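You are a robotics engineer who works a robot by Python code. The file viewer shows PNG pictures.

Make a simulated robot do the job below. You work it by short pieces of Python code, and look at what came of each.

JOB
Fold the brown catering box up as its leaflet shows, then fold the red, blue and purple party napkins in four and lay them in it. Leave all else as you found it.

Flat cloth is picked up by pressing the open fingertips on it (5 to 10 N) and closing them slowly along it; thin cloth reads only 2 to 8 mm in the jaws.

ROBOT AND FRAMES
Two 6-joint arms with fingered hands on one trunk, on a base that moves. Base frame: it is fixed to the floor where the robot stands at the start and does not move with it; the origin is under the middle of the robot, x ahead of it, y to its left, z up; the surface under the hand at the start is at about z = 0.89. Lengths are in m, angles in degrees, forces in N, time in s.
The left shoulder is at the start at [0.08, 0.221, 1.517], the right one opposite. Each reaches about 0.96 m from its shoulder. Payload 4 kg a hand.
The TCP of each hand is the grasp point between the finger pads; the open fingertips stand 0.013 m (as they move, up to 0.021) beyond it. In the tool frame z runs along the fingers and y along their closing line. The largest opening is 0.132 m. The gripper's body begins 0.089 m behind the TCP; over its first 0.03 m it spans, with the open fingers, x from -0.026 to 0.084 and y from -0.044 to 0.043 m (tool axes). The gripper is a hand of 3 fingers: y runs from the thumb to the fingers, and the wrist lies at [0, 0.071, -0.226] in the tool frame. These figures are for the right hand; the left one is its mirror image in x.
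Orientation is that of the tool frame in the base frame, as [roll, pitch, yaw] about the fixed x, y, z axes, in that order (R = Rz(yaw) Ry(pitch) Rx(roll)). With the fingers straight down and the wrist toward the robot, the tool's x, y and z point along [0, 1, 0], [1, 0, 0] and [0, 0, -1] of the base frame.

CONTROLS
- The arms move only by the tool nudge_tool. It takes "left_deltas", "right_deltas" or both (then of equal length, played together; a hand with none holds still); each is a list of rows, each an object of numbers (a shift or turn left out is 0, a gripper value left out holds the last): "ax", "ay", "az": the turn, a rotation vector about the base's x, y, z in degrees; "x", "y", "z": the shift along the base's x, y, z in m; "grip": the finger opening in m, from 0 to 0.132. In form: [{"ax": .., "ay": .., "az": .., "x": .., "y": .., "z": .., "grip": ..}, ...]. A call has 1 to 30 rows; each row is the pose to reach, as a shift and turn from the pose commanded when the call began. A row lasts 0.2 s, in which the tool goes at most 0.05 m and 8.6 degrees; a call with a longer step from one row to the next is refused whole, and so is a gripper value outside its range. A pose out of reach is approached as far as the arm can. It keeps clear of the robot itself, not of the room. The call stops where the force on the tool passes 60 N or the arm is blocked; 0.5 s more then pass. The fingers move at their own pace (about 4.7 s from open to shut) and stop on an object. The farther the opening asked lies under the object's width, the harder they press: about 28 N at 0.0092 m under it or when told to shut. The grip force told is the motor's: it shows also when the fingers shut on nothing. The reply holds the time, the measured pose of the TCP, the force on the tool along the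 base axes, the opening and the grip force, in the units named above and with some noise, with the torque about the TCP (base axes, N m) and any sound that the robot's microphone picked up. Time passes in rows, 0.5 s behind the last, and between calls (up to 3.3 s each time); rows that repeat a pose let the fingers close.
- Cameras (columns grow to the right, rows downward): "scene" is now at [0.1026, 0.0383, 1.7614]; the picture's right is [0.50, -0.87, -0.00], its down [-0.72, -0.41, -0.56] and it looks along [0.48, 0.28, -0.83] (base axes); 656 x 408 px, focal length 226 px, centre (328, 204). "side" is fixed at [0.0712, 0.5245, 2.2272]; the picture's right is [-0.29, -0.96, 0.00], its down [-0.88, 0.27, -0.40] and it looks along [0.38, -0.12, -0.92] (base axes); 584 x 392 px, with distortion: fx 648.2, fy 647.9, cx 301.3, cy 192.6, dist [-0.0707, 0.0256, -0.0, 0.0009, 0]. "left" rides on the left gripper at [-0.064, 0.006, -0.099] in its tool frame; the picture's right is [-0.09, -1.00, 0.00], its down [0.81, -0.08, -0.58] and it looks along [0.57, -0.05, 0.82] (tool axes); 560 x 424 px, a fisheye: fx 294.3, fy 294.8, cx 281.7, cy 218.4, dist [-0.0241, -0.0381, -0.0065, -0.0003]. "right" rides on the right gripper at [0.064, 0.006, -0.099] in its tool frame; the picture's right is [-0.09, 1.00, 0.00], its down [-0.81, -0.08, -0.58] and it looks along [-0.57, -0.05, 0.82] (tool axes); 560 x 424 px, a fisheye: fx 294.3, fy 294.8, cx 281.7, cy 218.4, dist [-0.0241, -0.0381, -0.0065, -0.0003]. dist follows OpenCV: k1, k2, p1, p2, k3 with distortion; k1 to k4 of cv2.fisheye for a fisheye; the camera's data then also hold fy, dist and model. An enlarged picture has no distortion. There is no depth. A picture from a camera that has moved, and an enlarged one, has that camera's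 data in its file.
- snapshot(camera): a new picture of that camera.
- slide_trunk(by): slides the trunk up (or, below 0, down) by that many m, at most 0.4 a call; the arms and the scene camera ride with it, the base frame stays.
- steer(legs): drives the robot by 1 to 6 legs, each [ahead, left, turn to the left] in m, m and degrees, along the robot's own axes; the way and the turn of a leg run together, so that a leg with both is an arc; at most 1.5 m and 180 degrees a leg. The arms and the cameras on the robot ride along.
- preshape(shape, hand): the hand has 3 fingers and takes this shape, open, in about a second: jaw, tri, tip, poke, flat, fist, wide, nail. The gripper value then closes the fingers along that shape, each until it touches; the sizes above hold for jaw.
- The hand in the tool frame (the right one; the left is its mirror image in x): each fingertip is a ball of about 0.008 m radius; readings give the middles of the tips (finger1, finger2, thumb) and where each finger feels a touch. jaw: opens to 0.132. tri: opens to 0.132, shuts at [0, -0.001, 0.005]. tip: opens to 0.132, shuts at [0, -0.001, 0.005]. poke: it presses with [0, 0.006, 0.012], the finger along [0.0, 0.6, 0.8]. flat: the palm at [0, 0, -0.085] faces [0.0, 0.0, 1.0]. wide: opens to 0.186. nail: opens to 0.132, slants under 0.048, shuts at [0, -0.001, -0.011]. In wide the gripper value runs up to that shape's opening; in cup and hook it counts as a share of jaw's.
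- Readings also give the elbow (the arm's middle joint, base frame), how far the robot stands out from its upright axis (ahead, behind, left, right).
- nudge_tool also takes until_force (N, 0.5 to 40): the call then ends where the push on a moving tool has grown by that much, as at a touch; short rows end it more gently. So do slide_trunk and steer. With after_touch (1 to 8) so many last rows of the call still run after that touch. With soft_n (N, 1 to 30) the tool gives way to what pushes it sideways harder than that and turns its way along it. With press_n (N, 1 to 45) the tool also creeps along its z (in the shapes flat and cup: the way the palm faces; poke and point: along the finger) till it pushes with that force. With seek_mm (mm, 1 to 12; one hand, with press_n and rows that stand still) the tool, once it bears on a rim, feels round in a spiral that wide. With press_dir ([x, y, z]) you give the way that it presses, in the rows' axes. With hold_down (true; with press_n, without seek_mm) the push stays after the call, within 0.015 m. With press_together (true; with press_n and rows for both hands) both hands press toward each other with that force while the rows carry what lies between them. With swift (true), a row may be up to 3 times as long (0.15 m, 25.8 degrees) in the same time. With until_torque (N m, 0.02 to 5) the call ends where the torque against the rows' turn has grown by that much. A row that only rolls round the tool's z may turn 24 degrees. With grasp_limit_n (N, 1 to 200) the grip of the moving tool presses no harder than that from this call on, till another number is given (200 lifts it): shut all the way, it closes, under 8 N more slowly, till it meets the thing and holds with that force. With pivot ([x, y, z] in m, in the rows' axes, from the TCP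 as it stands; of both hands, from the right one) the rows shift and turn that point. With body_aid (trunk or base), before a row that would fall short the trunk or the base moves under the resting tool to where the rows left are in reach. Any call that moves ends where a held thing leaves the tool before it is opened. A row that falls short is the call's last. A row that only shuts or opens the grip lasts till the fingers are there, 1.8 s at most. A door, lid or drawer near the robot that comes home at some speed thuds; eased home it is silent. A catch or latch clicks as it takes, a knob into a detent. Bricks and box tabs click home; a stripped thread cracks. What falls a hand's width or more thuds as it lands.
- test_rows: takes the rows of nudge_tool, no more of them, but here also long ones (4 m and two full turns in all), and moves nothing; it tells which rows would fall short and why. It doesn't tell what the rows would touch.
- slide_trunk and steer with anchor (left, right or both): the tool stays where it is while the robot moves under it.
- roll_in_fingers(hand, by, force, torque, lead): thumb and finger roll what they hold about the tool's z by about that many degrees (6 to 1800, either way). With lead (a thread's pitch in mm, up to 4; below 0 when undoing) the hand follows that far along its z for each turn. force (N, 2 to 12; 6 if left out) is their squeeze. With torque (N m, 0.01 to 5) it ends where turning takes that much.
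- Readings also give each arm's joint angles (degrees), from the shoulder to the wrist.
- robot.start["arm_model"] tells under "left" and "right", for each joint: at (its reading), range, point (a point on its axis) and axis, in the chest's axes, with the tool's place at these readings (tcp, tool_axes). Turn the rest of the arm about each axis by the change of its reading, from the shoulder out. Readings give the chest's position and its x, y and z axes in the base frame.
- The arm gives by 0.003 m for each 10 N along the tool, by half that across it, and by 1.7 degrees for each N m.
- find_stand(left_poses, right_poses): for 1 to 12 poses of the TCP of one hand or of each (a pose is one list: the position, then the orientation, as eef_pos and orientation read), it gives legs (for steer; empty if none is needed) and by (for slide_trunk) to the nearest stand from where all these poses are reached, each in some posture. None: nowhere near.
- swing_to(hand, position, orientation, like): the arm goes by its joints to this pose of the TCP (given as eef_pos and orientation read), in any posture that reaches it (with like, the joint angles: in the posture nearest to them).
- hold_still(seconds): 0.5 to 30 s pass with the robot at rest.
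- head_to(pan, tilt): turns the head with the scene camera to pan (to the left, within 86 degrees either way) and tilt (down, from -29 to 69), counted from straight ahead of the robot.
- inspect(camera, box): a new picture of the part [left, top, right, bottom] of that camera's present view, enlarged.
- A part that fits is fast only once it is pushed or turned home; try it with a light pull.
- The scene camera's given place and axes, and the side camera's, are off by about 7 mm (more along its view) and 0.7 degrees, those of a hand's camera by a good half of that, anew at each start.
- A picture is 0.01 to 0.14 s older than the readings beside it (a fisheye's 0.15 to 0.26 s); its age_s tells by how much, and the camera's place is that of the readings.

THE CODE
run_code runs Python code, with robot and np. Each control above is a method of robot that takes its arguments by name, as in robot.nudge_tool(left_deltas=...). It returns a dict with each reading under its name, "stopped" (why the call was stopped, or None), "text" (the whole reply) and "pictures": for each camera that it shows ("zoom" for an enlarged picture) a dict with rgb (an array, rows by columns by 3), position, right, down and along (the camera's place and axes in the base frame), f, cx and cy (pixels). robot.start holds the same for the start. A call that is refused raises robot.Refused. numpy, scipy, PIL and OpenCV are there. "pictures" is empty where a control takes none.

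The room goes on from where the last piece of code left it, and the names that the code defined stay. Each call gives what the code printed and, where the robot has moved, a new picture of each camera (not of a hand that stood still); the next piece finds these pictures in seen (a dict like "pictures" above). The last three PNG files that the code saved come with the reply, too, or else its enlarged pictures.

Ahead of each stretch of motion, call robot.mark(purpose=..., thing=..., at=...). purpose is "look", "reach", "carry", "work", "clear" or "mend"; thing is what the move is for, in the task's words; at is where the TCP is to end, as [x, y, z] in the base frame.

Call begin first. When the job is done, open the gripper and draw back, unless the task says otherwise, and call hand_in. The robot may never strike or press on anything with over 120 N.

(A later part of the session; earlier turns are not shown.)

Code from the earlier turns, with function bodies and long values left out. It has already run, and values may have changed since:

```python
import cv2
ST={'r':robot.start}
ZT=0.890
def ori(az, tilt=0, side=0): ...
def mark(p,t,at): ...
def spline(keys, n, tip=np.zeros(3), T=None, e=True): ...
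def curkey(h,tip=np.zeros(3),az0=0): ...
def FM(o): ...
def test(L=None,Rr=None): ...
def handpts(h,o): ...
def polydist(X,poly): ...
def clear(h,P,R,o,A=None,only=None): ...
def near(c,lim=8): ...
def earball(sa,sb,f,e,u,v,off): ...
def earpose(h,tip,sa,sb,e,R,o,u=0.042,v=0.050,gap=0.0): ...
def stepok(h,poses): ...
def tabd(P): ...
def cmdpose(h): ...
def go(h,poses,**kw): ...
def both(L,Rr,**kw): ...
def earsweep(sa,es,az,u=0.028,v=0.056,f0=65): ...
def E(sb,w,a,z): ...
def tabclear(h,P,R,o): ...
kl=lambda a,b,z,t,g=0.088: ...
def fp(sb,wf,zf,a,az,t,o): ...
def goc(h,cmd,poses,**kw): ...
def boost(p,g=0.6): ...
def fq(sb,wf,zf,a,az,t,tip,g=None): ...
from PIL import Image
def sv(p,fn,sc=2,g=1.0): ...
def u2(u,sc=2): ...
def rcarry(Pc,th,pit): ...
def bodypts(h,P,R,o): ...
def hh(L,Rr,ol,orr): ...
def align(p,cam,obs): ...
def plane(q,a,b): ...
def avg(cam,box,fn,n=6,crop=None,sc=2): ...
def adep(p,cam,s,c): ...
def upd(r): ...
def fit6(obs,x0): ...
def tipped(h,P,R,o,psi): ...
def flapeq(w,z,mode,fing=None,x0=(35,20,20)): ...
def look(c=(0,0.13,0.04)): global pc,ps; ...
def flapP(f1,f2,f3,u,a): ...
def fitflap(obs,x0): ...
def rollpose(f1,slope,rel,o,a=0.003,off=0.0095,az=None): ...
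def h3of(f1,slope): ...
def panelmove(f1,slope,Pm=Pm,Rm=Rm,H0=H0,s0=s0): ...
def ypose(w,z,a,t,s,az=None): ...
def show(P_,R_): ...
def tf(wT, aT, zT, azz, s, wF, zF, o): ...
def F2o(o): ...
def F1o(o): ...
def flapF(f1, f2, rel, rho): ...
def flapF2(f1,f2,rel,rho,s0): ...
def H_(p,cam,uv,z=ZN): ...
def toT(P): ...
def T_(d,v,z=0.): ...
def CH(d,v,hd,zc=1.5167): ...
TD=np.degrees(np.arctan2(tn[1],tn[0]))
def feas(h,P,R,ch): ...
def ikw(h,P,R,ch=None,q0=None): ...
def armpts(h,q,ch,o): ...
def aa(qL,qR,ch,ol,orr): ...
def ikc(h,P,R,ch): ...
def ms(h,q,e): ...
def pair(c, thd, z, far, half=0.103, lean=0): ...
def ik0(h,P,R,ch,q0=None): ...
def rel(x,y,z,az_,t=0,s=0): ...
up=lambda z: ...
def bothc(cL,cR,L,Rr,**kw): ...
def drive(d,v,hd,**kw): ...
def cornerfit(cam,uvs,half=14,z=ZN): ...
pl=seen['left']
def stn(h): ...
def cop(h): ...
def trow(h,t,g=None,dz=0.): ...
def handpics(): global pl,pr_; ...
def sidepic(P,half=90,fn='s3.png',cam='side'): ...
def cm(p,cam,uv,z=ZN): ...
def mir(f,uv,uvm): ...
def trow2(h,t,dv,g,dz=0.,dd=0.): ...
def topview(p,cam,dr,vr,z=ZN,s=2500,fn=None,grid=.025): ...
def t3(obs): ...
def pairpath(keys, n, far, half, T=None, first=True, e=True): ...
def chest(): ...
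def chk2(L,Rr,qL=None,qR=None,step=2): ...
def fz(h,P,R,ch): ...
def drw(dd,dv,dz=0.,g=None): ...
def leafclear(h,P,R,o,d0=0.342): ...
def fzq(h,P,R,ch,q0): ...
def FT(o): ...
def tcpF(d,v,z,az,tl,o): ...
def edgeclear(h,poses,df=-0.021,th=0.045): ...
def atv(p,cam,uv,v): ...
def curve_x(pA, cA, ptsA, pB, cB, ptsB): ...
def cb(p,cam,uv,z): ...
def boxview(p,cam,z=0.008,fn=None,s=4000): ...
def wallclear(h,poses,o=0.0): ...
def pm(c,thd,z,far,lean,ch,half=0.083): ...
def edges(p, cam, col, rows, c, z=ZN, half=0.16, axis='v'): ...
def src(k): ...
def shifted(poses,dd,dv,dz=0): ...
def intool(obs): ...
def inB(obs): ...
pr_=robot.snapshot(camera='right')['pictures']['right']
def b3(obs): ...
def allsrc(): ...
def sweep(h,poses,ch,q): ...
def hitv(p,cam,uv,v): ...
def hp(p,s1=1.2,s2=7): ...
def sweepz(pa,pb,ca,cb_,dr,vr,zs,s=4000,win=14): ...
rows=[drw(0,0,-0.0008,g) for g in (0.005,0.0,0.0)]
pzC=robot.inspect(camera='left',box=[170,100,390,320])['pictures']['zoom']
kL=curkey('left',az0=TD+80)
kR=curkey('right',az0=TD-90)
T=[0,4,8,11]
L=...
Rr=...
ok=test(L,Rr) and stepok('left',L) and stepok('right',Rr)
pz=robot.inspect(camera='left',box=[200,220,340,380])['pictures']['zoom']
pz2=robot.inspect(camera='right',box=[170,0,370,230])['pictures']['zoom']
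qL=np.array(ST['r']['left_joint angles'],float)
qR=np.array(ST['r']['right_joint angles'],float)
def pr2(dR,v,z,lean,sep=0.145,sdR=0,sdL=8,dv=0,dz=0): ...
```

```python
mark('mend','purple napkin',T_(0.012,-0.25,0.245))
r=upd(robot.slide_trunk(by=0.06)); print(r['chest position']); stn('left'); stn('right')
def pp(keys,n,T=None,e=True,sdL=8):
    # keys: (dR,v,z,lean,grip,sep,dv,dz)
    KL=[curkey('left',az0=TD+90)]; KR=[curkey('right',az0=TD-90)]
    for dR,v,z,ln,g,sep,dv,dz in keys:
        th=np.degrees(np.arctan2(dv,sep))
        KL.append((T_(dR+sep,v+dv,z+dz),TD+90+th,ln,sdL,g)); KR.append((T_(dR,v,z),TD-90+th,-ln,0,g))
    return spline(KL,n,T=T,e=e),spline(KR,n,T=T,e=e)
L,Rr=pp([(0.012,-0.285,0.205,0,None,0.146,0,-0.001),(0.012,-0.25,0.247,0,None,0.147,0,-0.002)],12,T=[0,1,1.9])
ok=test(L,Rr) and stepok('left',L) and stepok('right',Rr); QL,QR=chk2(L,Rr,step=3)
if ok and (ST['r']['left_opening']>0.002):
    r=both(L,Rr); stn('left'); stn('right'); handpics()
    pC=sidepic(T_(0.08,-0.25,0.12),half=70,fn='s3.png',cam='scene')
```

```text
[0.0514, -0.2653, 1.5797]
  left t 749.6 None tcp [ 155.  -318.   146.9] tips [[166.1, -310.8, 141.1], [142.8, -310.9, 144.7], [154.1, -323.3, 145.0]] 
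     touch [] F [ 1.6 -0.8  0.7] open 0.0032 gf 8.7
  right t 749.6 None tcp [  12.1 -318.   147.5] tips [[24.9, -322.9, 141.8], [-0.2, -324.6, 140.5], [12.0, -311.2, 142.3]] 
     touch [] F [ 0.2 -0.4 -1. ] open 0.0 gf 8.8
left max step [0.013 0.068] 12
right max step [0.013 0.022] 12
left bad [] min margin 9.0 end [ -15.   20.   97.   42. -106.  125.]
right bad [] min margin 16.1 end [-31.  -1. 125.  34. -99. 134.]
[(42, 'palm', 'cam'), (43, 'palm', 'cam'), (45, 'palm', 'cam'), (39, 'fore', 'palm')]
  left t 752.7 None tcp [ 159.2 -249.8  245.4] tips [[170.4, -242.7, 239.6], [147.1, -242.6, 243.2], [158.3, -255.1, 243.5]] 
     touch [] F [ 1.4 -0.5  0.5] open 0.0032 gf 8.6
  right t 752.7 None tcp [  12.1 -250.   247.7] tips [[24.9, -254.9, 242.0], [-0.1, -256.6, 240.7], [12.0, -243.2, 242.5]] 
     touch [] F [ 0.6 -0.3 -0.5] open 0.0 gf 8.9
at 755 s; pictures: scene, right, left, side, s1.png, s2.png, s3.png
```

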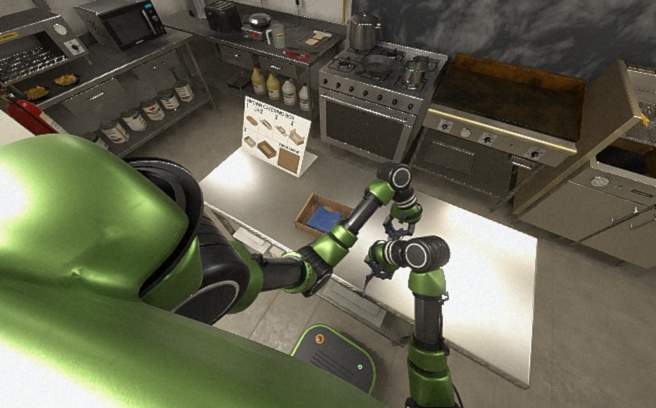

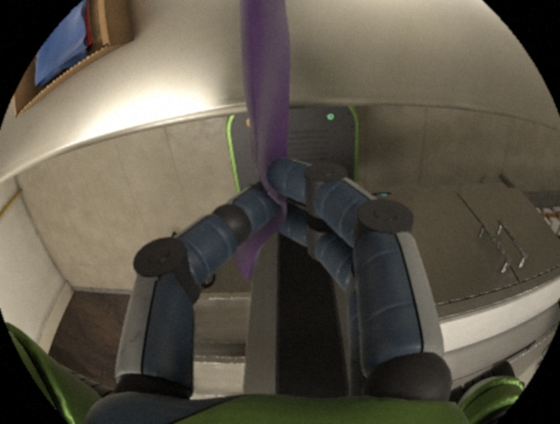

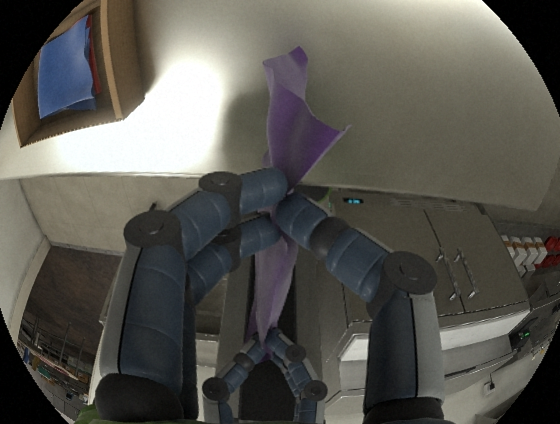

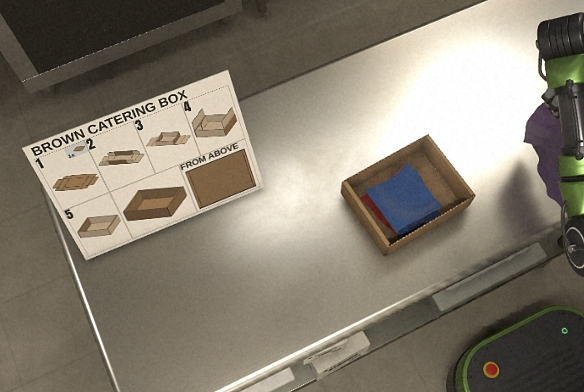

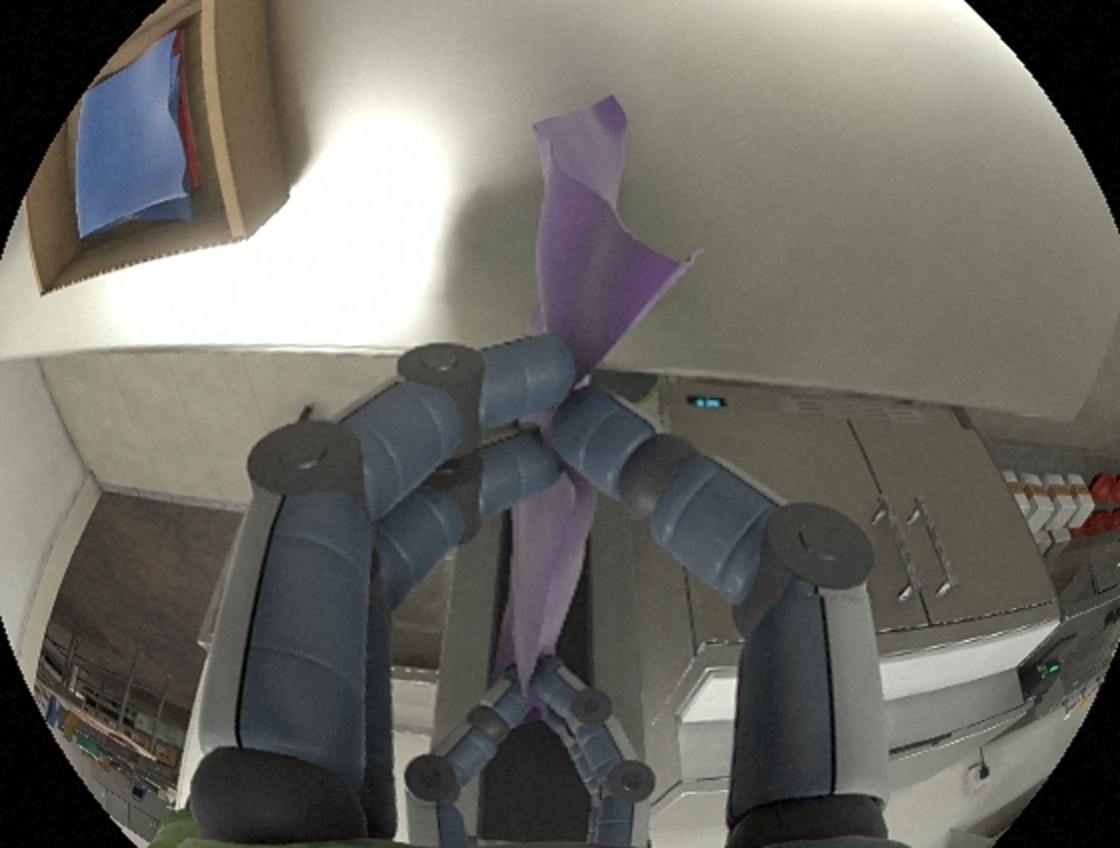

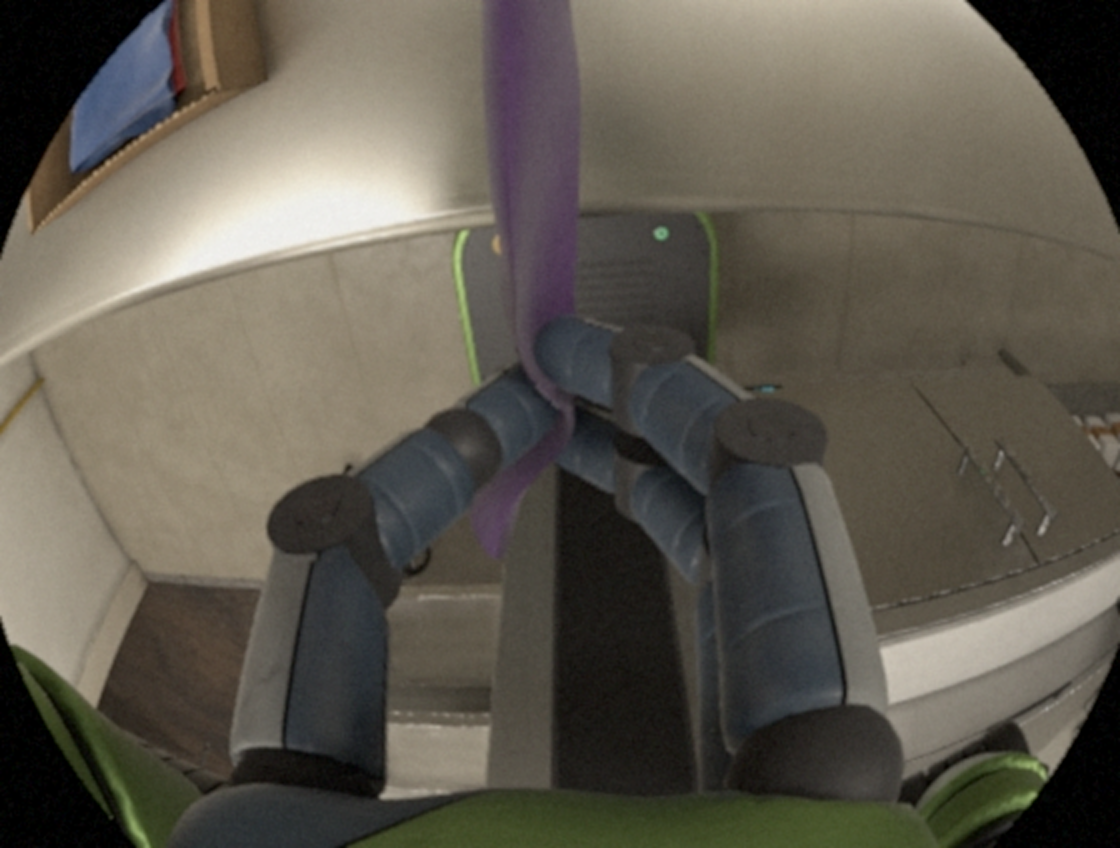

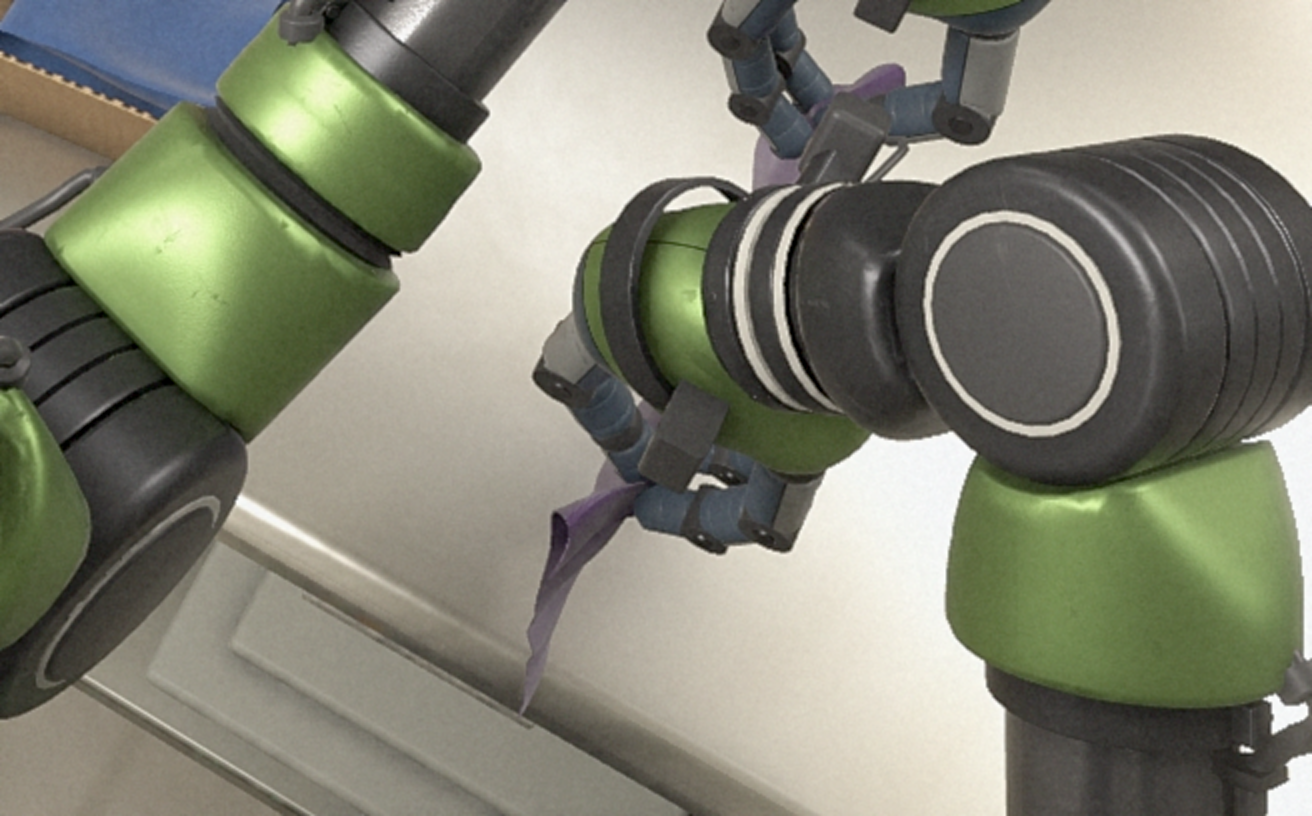

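```python
ps=sidepic(T_(0.08,-0.25,0.08),half=75,fn='s1.png',cam='side')
pz=robot.inspect(camera='left',box=[220,30,370,190])['pictures']['zoom']
Image.fromarray(cv2.resize(boost(pz,0.55),None,fx=2,fy=2,interpolation=cv2.INTER_CUBIC)).save('s2.png')
pC=sidepic(T_(-0.03,-0.25,0.13),half=28,fn='s3.png',cam='scene')
```

```text
at 755 s; pictures: s1.png, s2.png, s3.png
```

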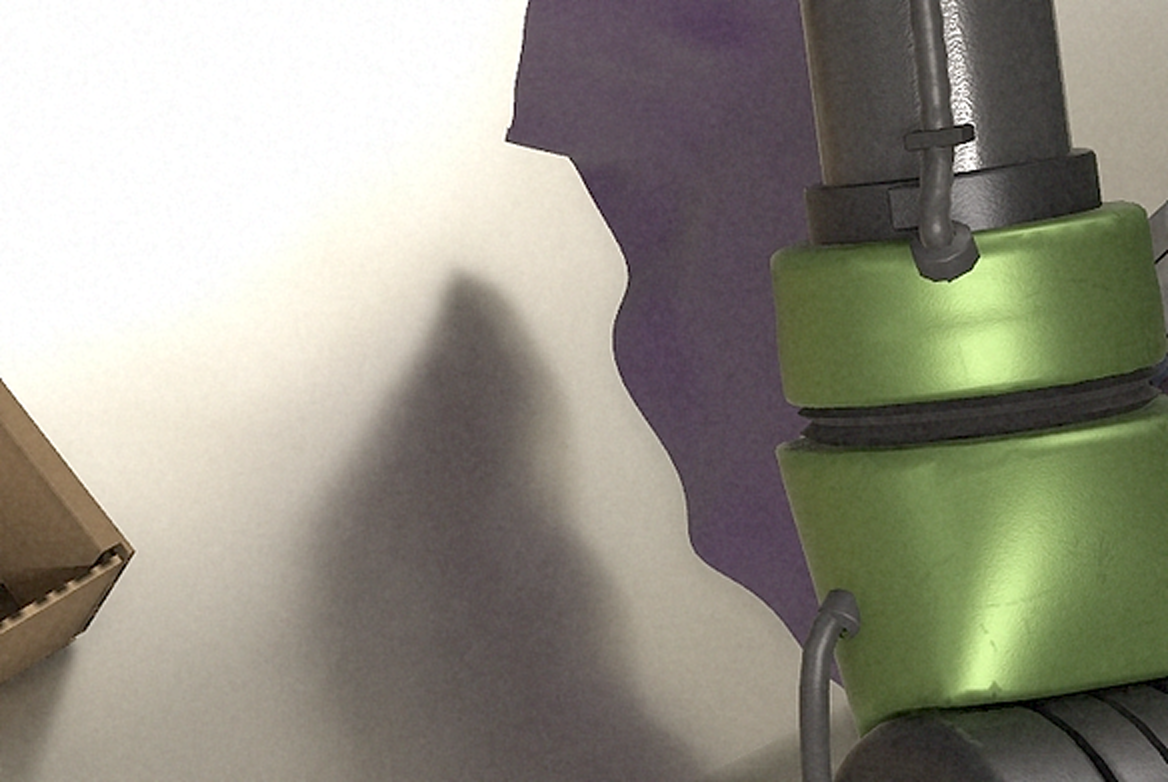

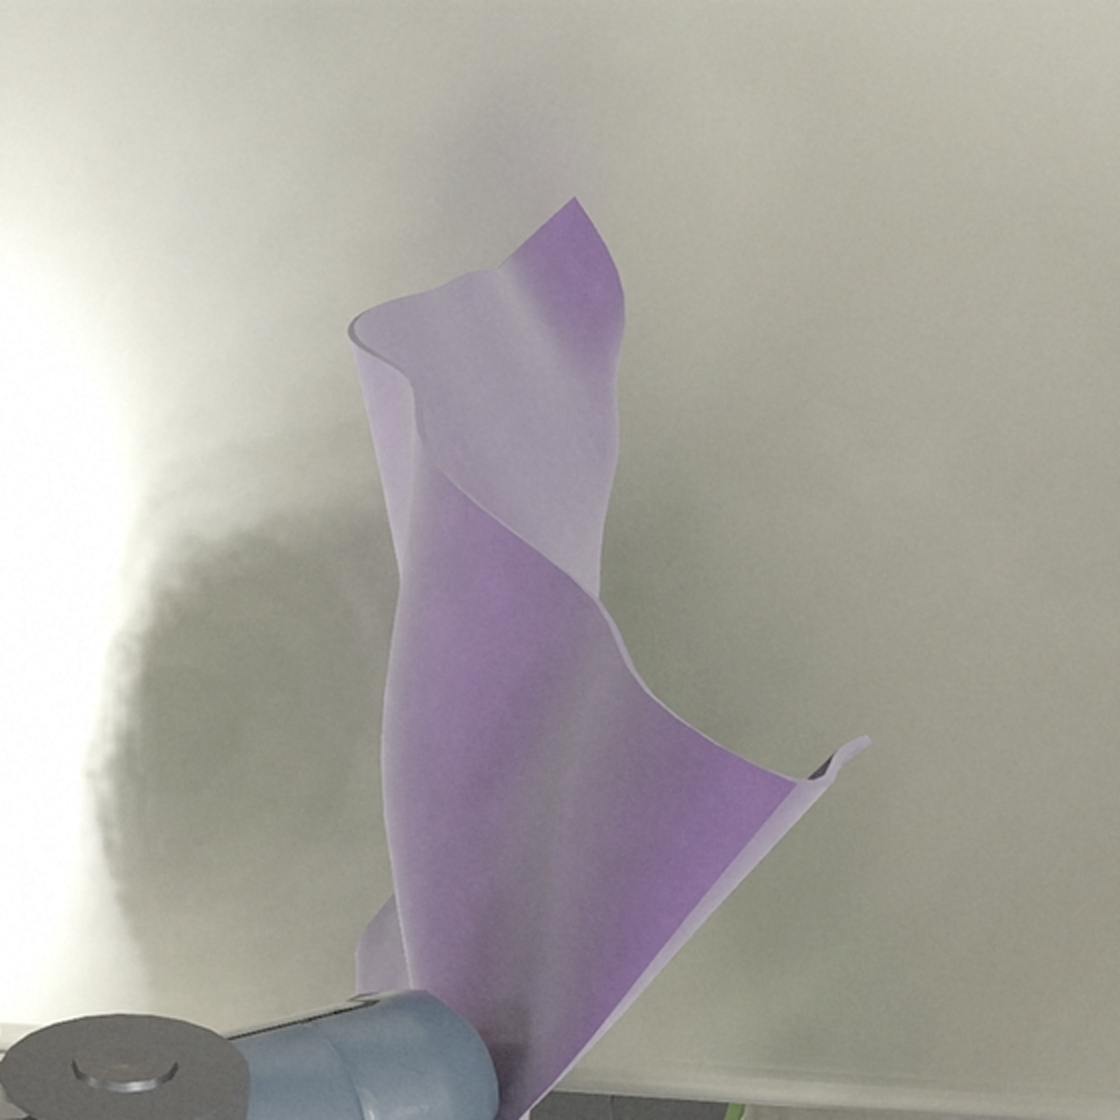

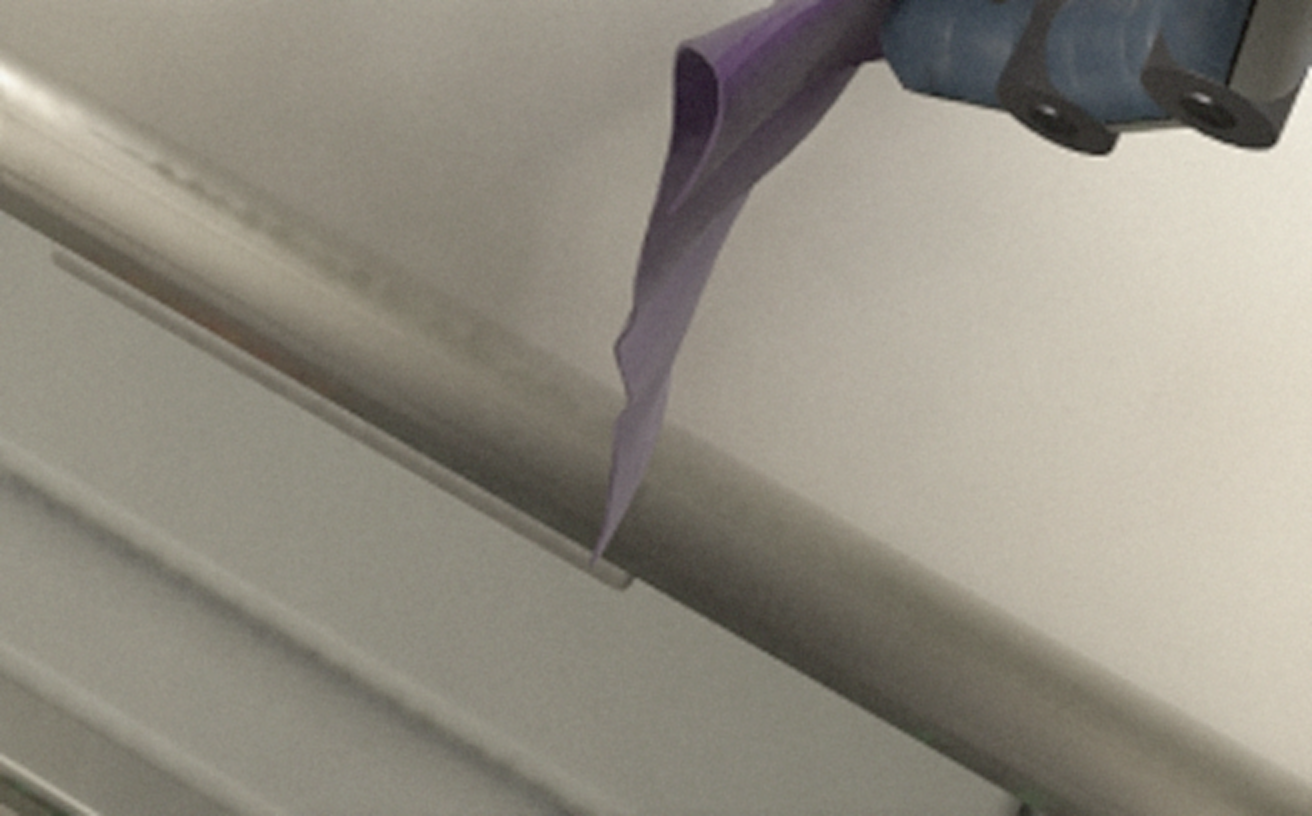

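```python
print(t3([(pz,'left',(575,197)),(ps,'side',(508,140))]))
print(t3([(pz,'left',(350,330)),(ps,'side',(515,110))]))
for z in (0.0,0.01,0.02,0.03,0.04): print(z,cm(pz,'left',(575,197),ZT+z),cm(ps,'side',(508,140),ZT+z),cm(ps,'side',(572,158),ZT+z),cm(ps,'side',(630,280),ZT+z),cm(ps,'side',(615,345),ZT+z),cm(ps,'side',(692,550),ZT+z),cm(ps,'side',(810,655),ZT+z),cm(pC,'scene',(595,563),ZT+z))
qL=np.array(ST['r']['left_joint angles'],float); qR=np.array(ST['r']['right_joint angles'],float)
ch=chest()
path=[(0.012,-0.27,0.225,0),(0.012,-0.32,0.21,0),(0.012,-0.37,0.18,0),(0.012,-0.42,0.13,0),(0.012,-0.445,0.10,0),(0.012,-0.41,0.10,6),(0.012,-0.37,0.09,14),(0.012,-0.335,0.06,22),(0.012,-0.315,0.024,30)]
for h,q in (('left',qL),('right',qR)): print('   ',h,sweep(h,[pr2(*p,sep=0.147)[h] for p in path],ch,q)[0])
```

```text
(array([ 194.1, -263.1,   30.8]), [[-0.3, 0.0], [-0.6, 0.3]])
(array([ 184. , -232.6,   91.9]), [[10.2, 16.8], [-8.9, -2.2]])
0.0 [ 189.4 -264.9] [ 203.7 -281.2] [ 190.  -295.3] [ 147.5 -287.6] [ 131.2 -271.1] [  65.2 -253.4] [  22.3 -265.3] [ -21.5 -246.9]
0.01 [ 190.9 -264.3] [ 200.6 -275.3] [ 187.  -289.3] [ 144.8 -281.7] [ 128.6 -265.3] [  63.1 -247.8] [  20.5 -259.6] [ -24.  -246.8]
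0.02 [ 192.4 -263.7] [ 197.5 -269.4] [ 184.  -283.3] [ 142.1 -275.7] [ 126.  -259.5] [  61.  -242.1] [  18.7 -253.8] [ -26.5 -246.6]
0.03 [ 194.  -263.1] [ 194.3 -263.5] [ 180.9 -277.3] [ 139.4 -269.8] [ 123.4 -253.7] [  58.9 -236.4] [  17. -248.] [ -29.  -246.5]
0.04 [ 195.5 -262.5] [ 191.2 -257.6] [ 177.9 -271.3] [ 136.7 -263.8] [ 120.9 -247.8] [  56.8 -230.7] [  15.2 -242.2] [ -31.5 -246.3]
    left [' 12/93', ' 18/87', ' 26/78', ' 38/63', ' 45/52', ' 42/61', ' 40/64', ' 38/58', ' 37/42']
    right [' 17/124', ' 15/125', ' 14/123', ' 15/116', ' 15/111', ' 21/112', ' 26/109', ' 30/100', ' 34/87']
at 755 s; pictures: none, as the robot has not moved
```

```python
keys=[(0.014,-0.264,0.226,0,None,0.148,0,-0.002),(0.016,-0.30,0.209,0,None,0.149,0,-0.002),(0.016,-0.35,0.190,0,None,0.149,0,-0.002),(0.016,-0.40,0.157,0,None,0.149,0,-0.002),(0.016,-0.44,0.122,0,None,0.149,0,-0.002),(0.016,-0.465,0.098,0,None,0.149,0,-0.002)]
L,Rr=pp(keys,20,T=[0,2.5,5.3,9,13,17,20],e=False)
ok=test(L,Rr) and stepok('left',L) and stepok('right',Rr); QL,QR=chk2(L,Rr,step=3)
if ok:
    mark('work','purple napkin',Rr[-1][0])
    r=both(L[:11],Rr[:11]); stn('left'); stn('right'); handpics()
    ps=sidepic(T_(0.08,-0.28,0.02),half=85,fn='s3.png',cam='side')
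```

```text
left max step [0.015 0.119] 20
right max step [0.016 0.056] 20
left bad [] min margin 10.3 end [-36.  36.  44.  40. -66. 117.]
right bad [] min margin 13.5 end [   9.  -13.  111.   40. -101.   88.]
[(37, 'fore', 'palm'), (47, 'palm', 'cam'), (48, 'palm', 'cam'), (48, 'palm', 'cam'), (48, 'palm', 'cam'), (48, 'palm', 'cam'), (48, 'palm', 'cam')]
  left t 757.5 None tcp [ 164.9 -376.8  172.9] tips [[176.1, -369.5, 167.2], [152.7, -369.6, 170.6], [164.0, -382.1, 171.0]] 
     touch [] F [ 1.1 -0.2  0.8] open 0.0032 gf 9.3
  right t 757.5 None tcp [  15.9 -376.6  174.6] tips [[28.7, -381.5, 168.9], [3.7, -383.2, 167.6], [15.8, -369.8, 169.4]] 
     touch [] F [ 1.   0.5 -0.4] open 0.0 gf 8.9
at 758 s; pictures: scene, right, left, side, s1.png, s2.png, s3.png
```

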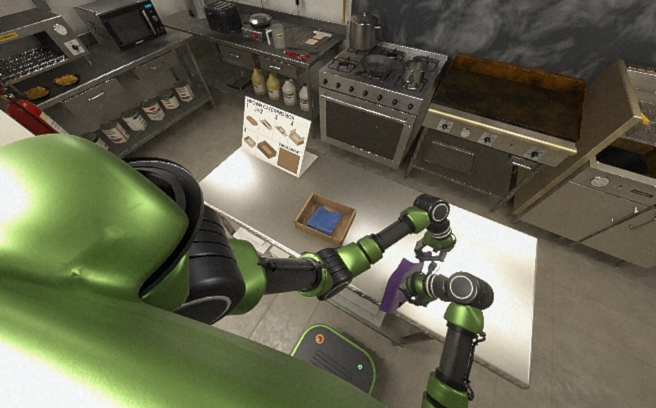

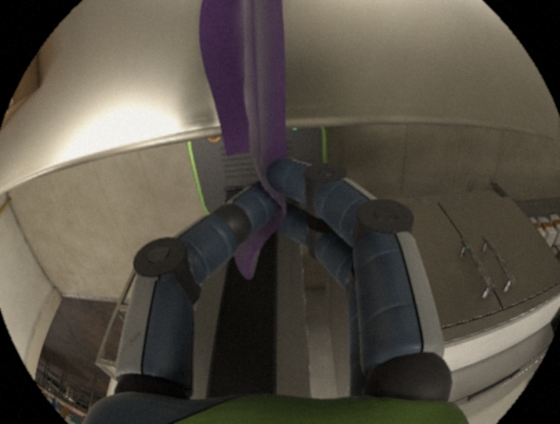

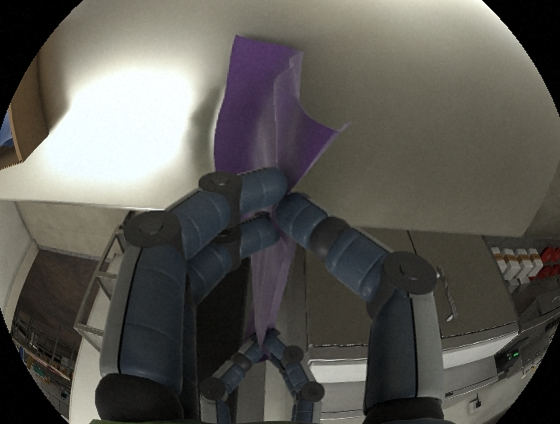

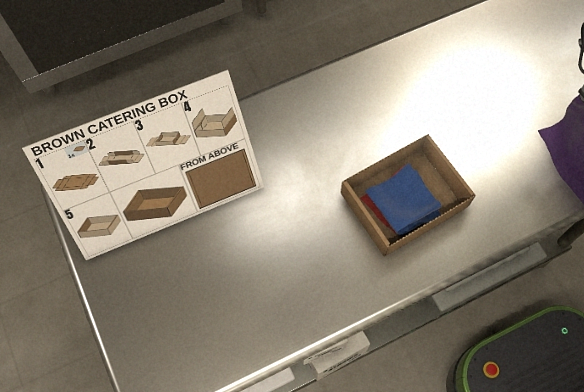

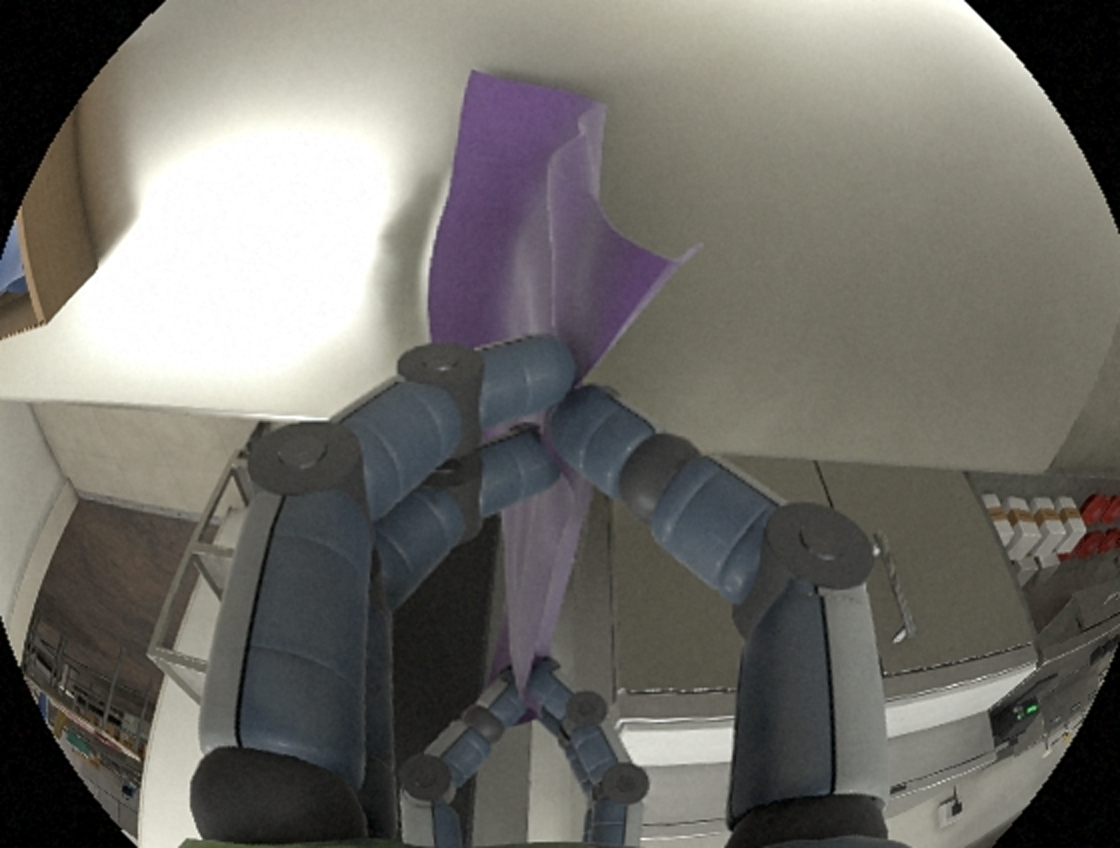

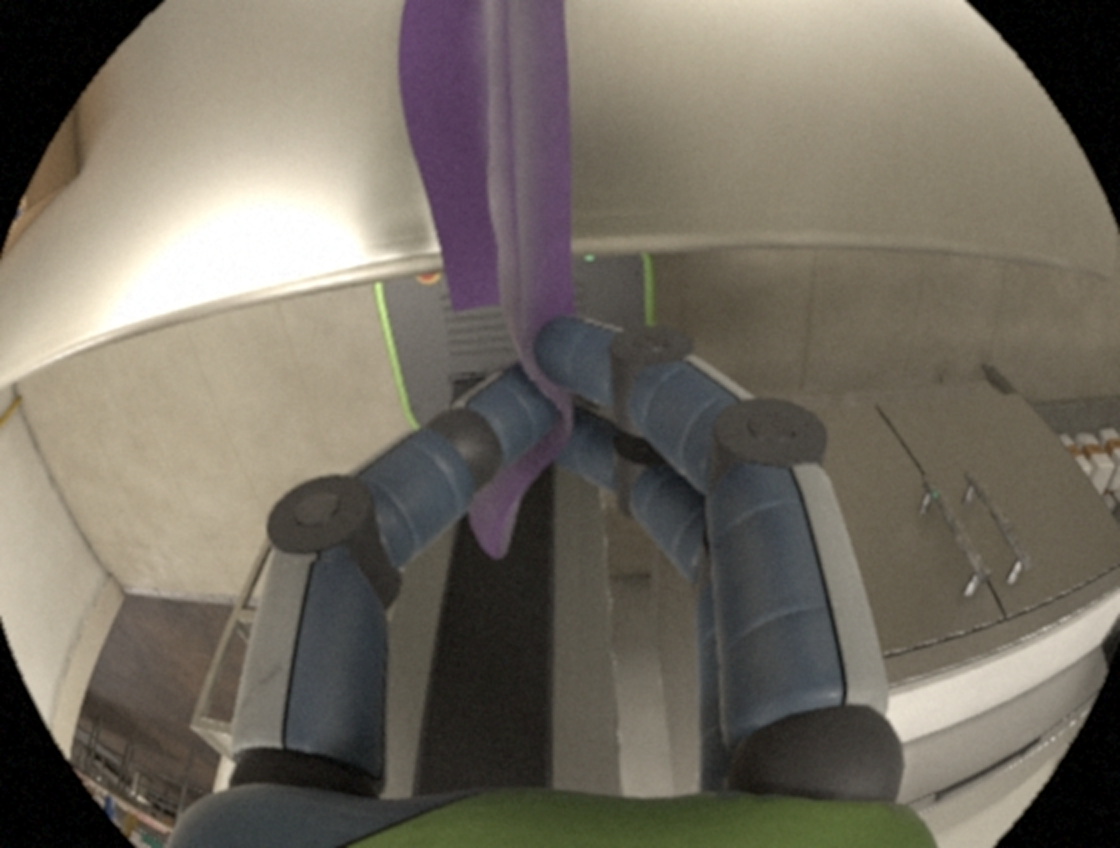

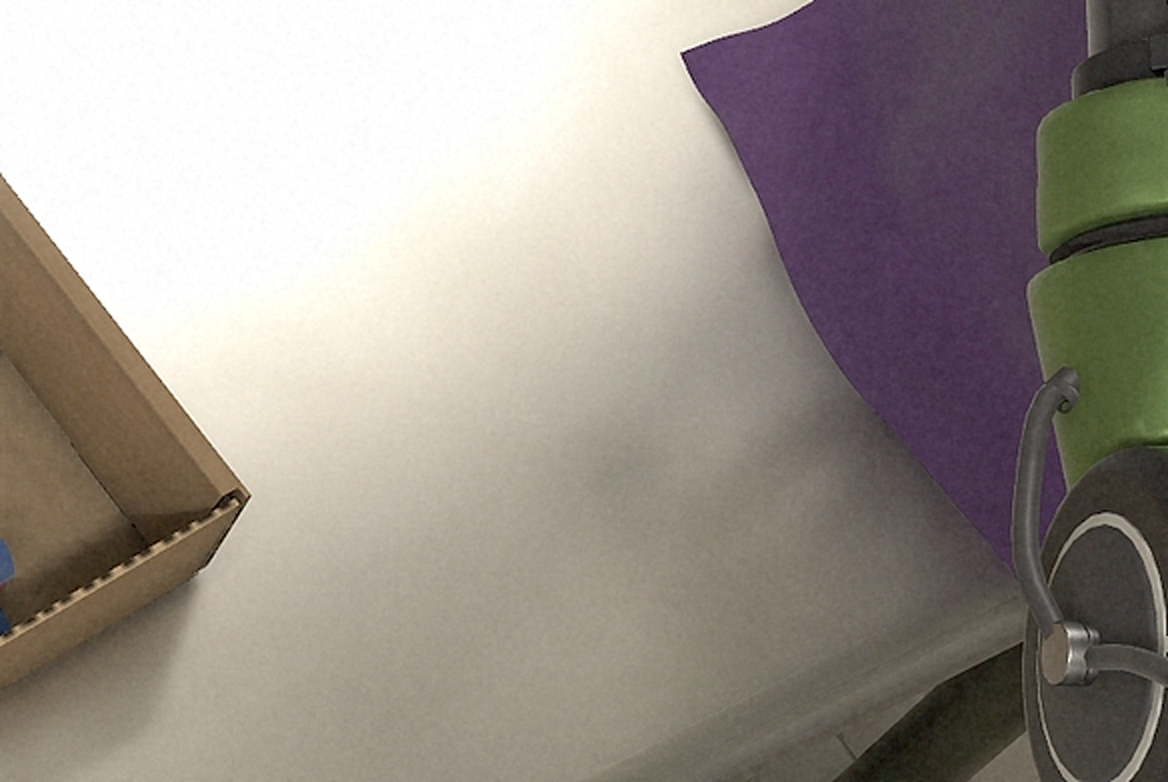

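```python
r=both(L[11:],Rr[11:]); stn('left'); stn('right'); handpics()
pC=sidepic(T_(0.08,-0.38,0.02),half=50,fn='s2.png',cam='scene')
im1=topview(pl,'left',(-0.07,0.25),(-0.50,-0.26),z=ZT+0.002,s=2600); im2=topview(pr_,'right',(-0.07,0.25),(-0.50,-0.26),z=ZT+0.002,s=2600); Image.fromarray(np.hstack([im1,im2])).save('s3.png')
```

```text
left t 760.9 None tcp [ 165.2 -464.5   95.7] tips [[176.4, -457.4, 89.9], [153.1, -457.3, 93.5], [164.3, -469.8, 93.8]] 
     touch [] F [ 1.5 -0.8  1.1] open 0.0032 gf 9.3
  right t 760.9 None tcp [  15.8 -464.    98. ] tips [[28.6, -468.9, 92.3], [3.6, -470.6, 91.0], [15.7, -457.2, 92.8]] 
     touch [] F [ 1.1  0.  -0.2] open 0.0 gf 9.4
at 761 s; pictures: scene, right, left, side, s1.png, s2.png, s3.png
```

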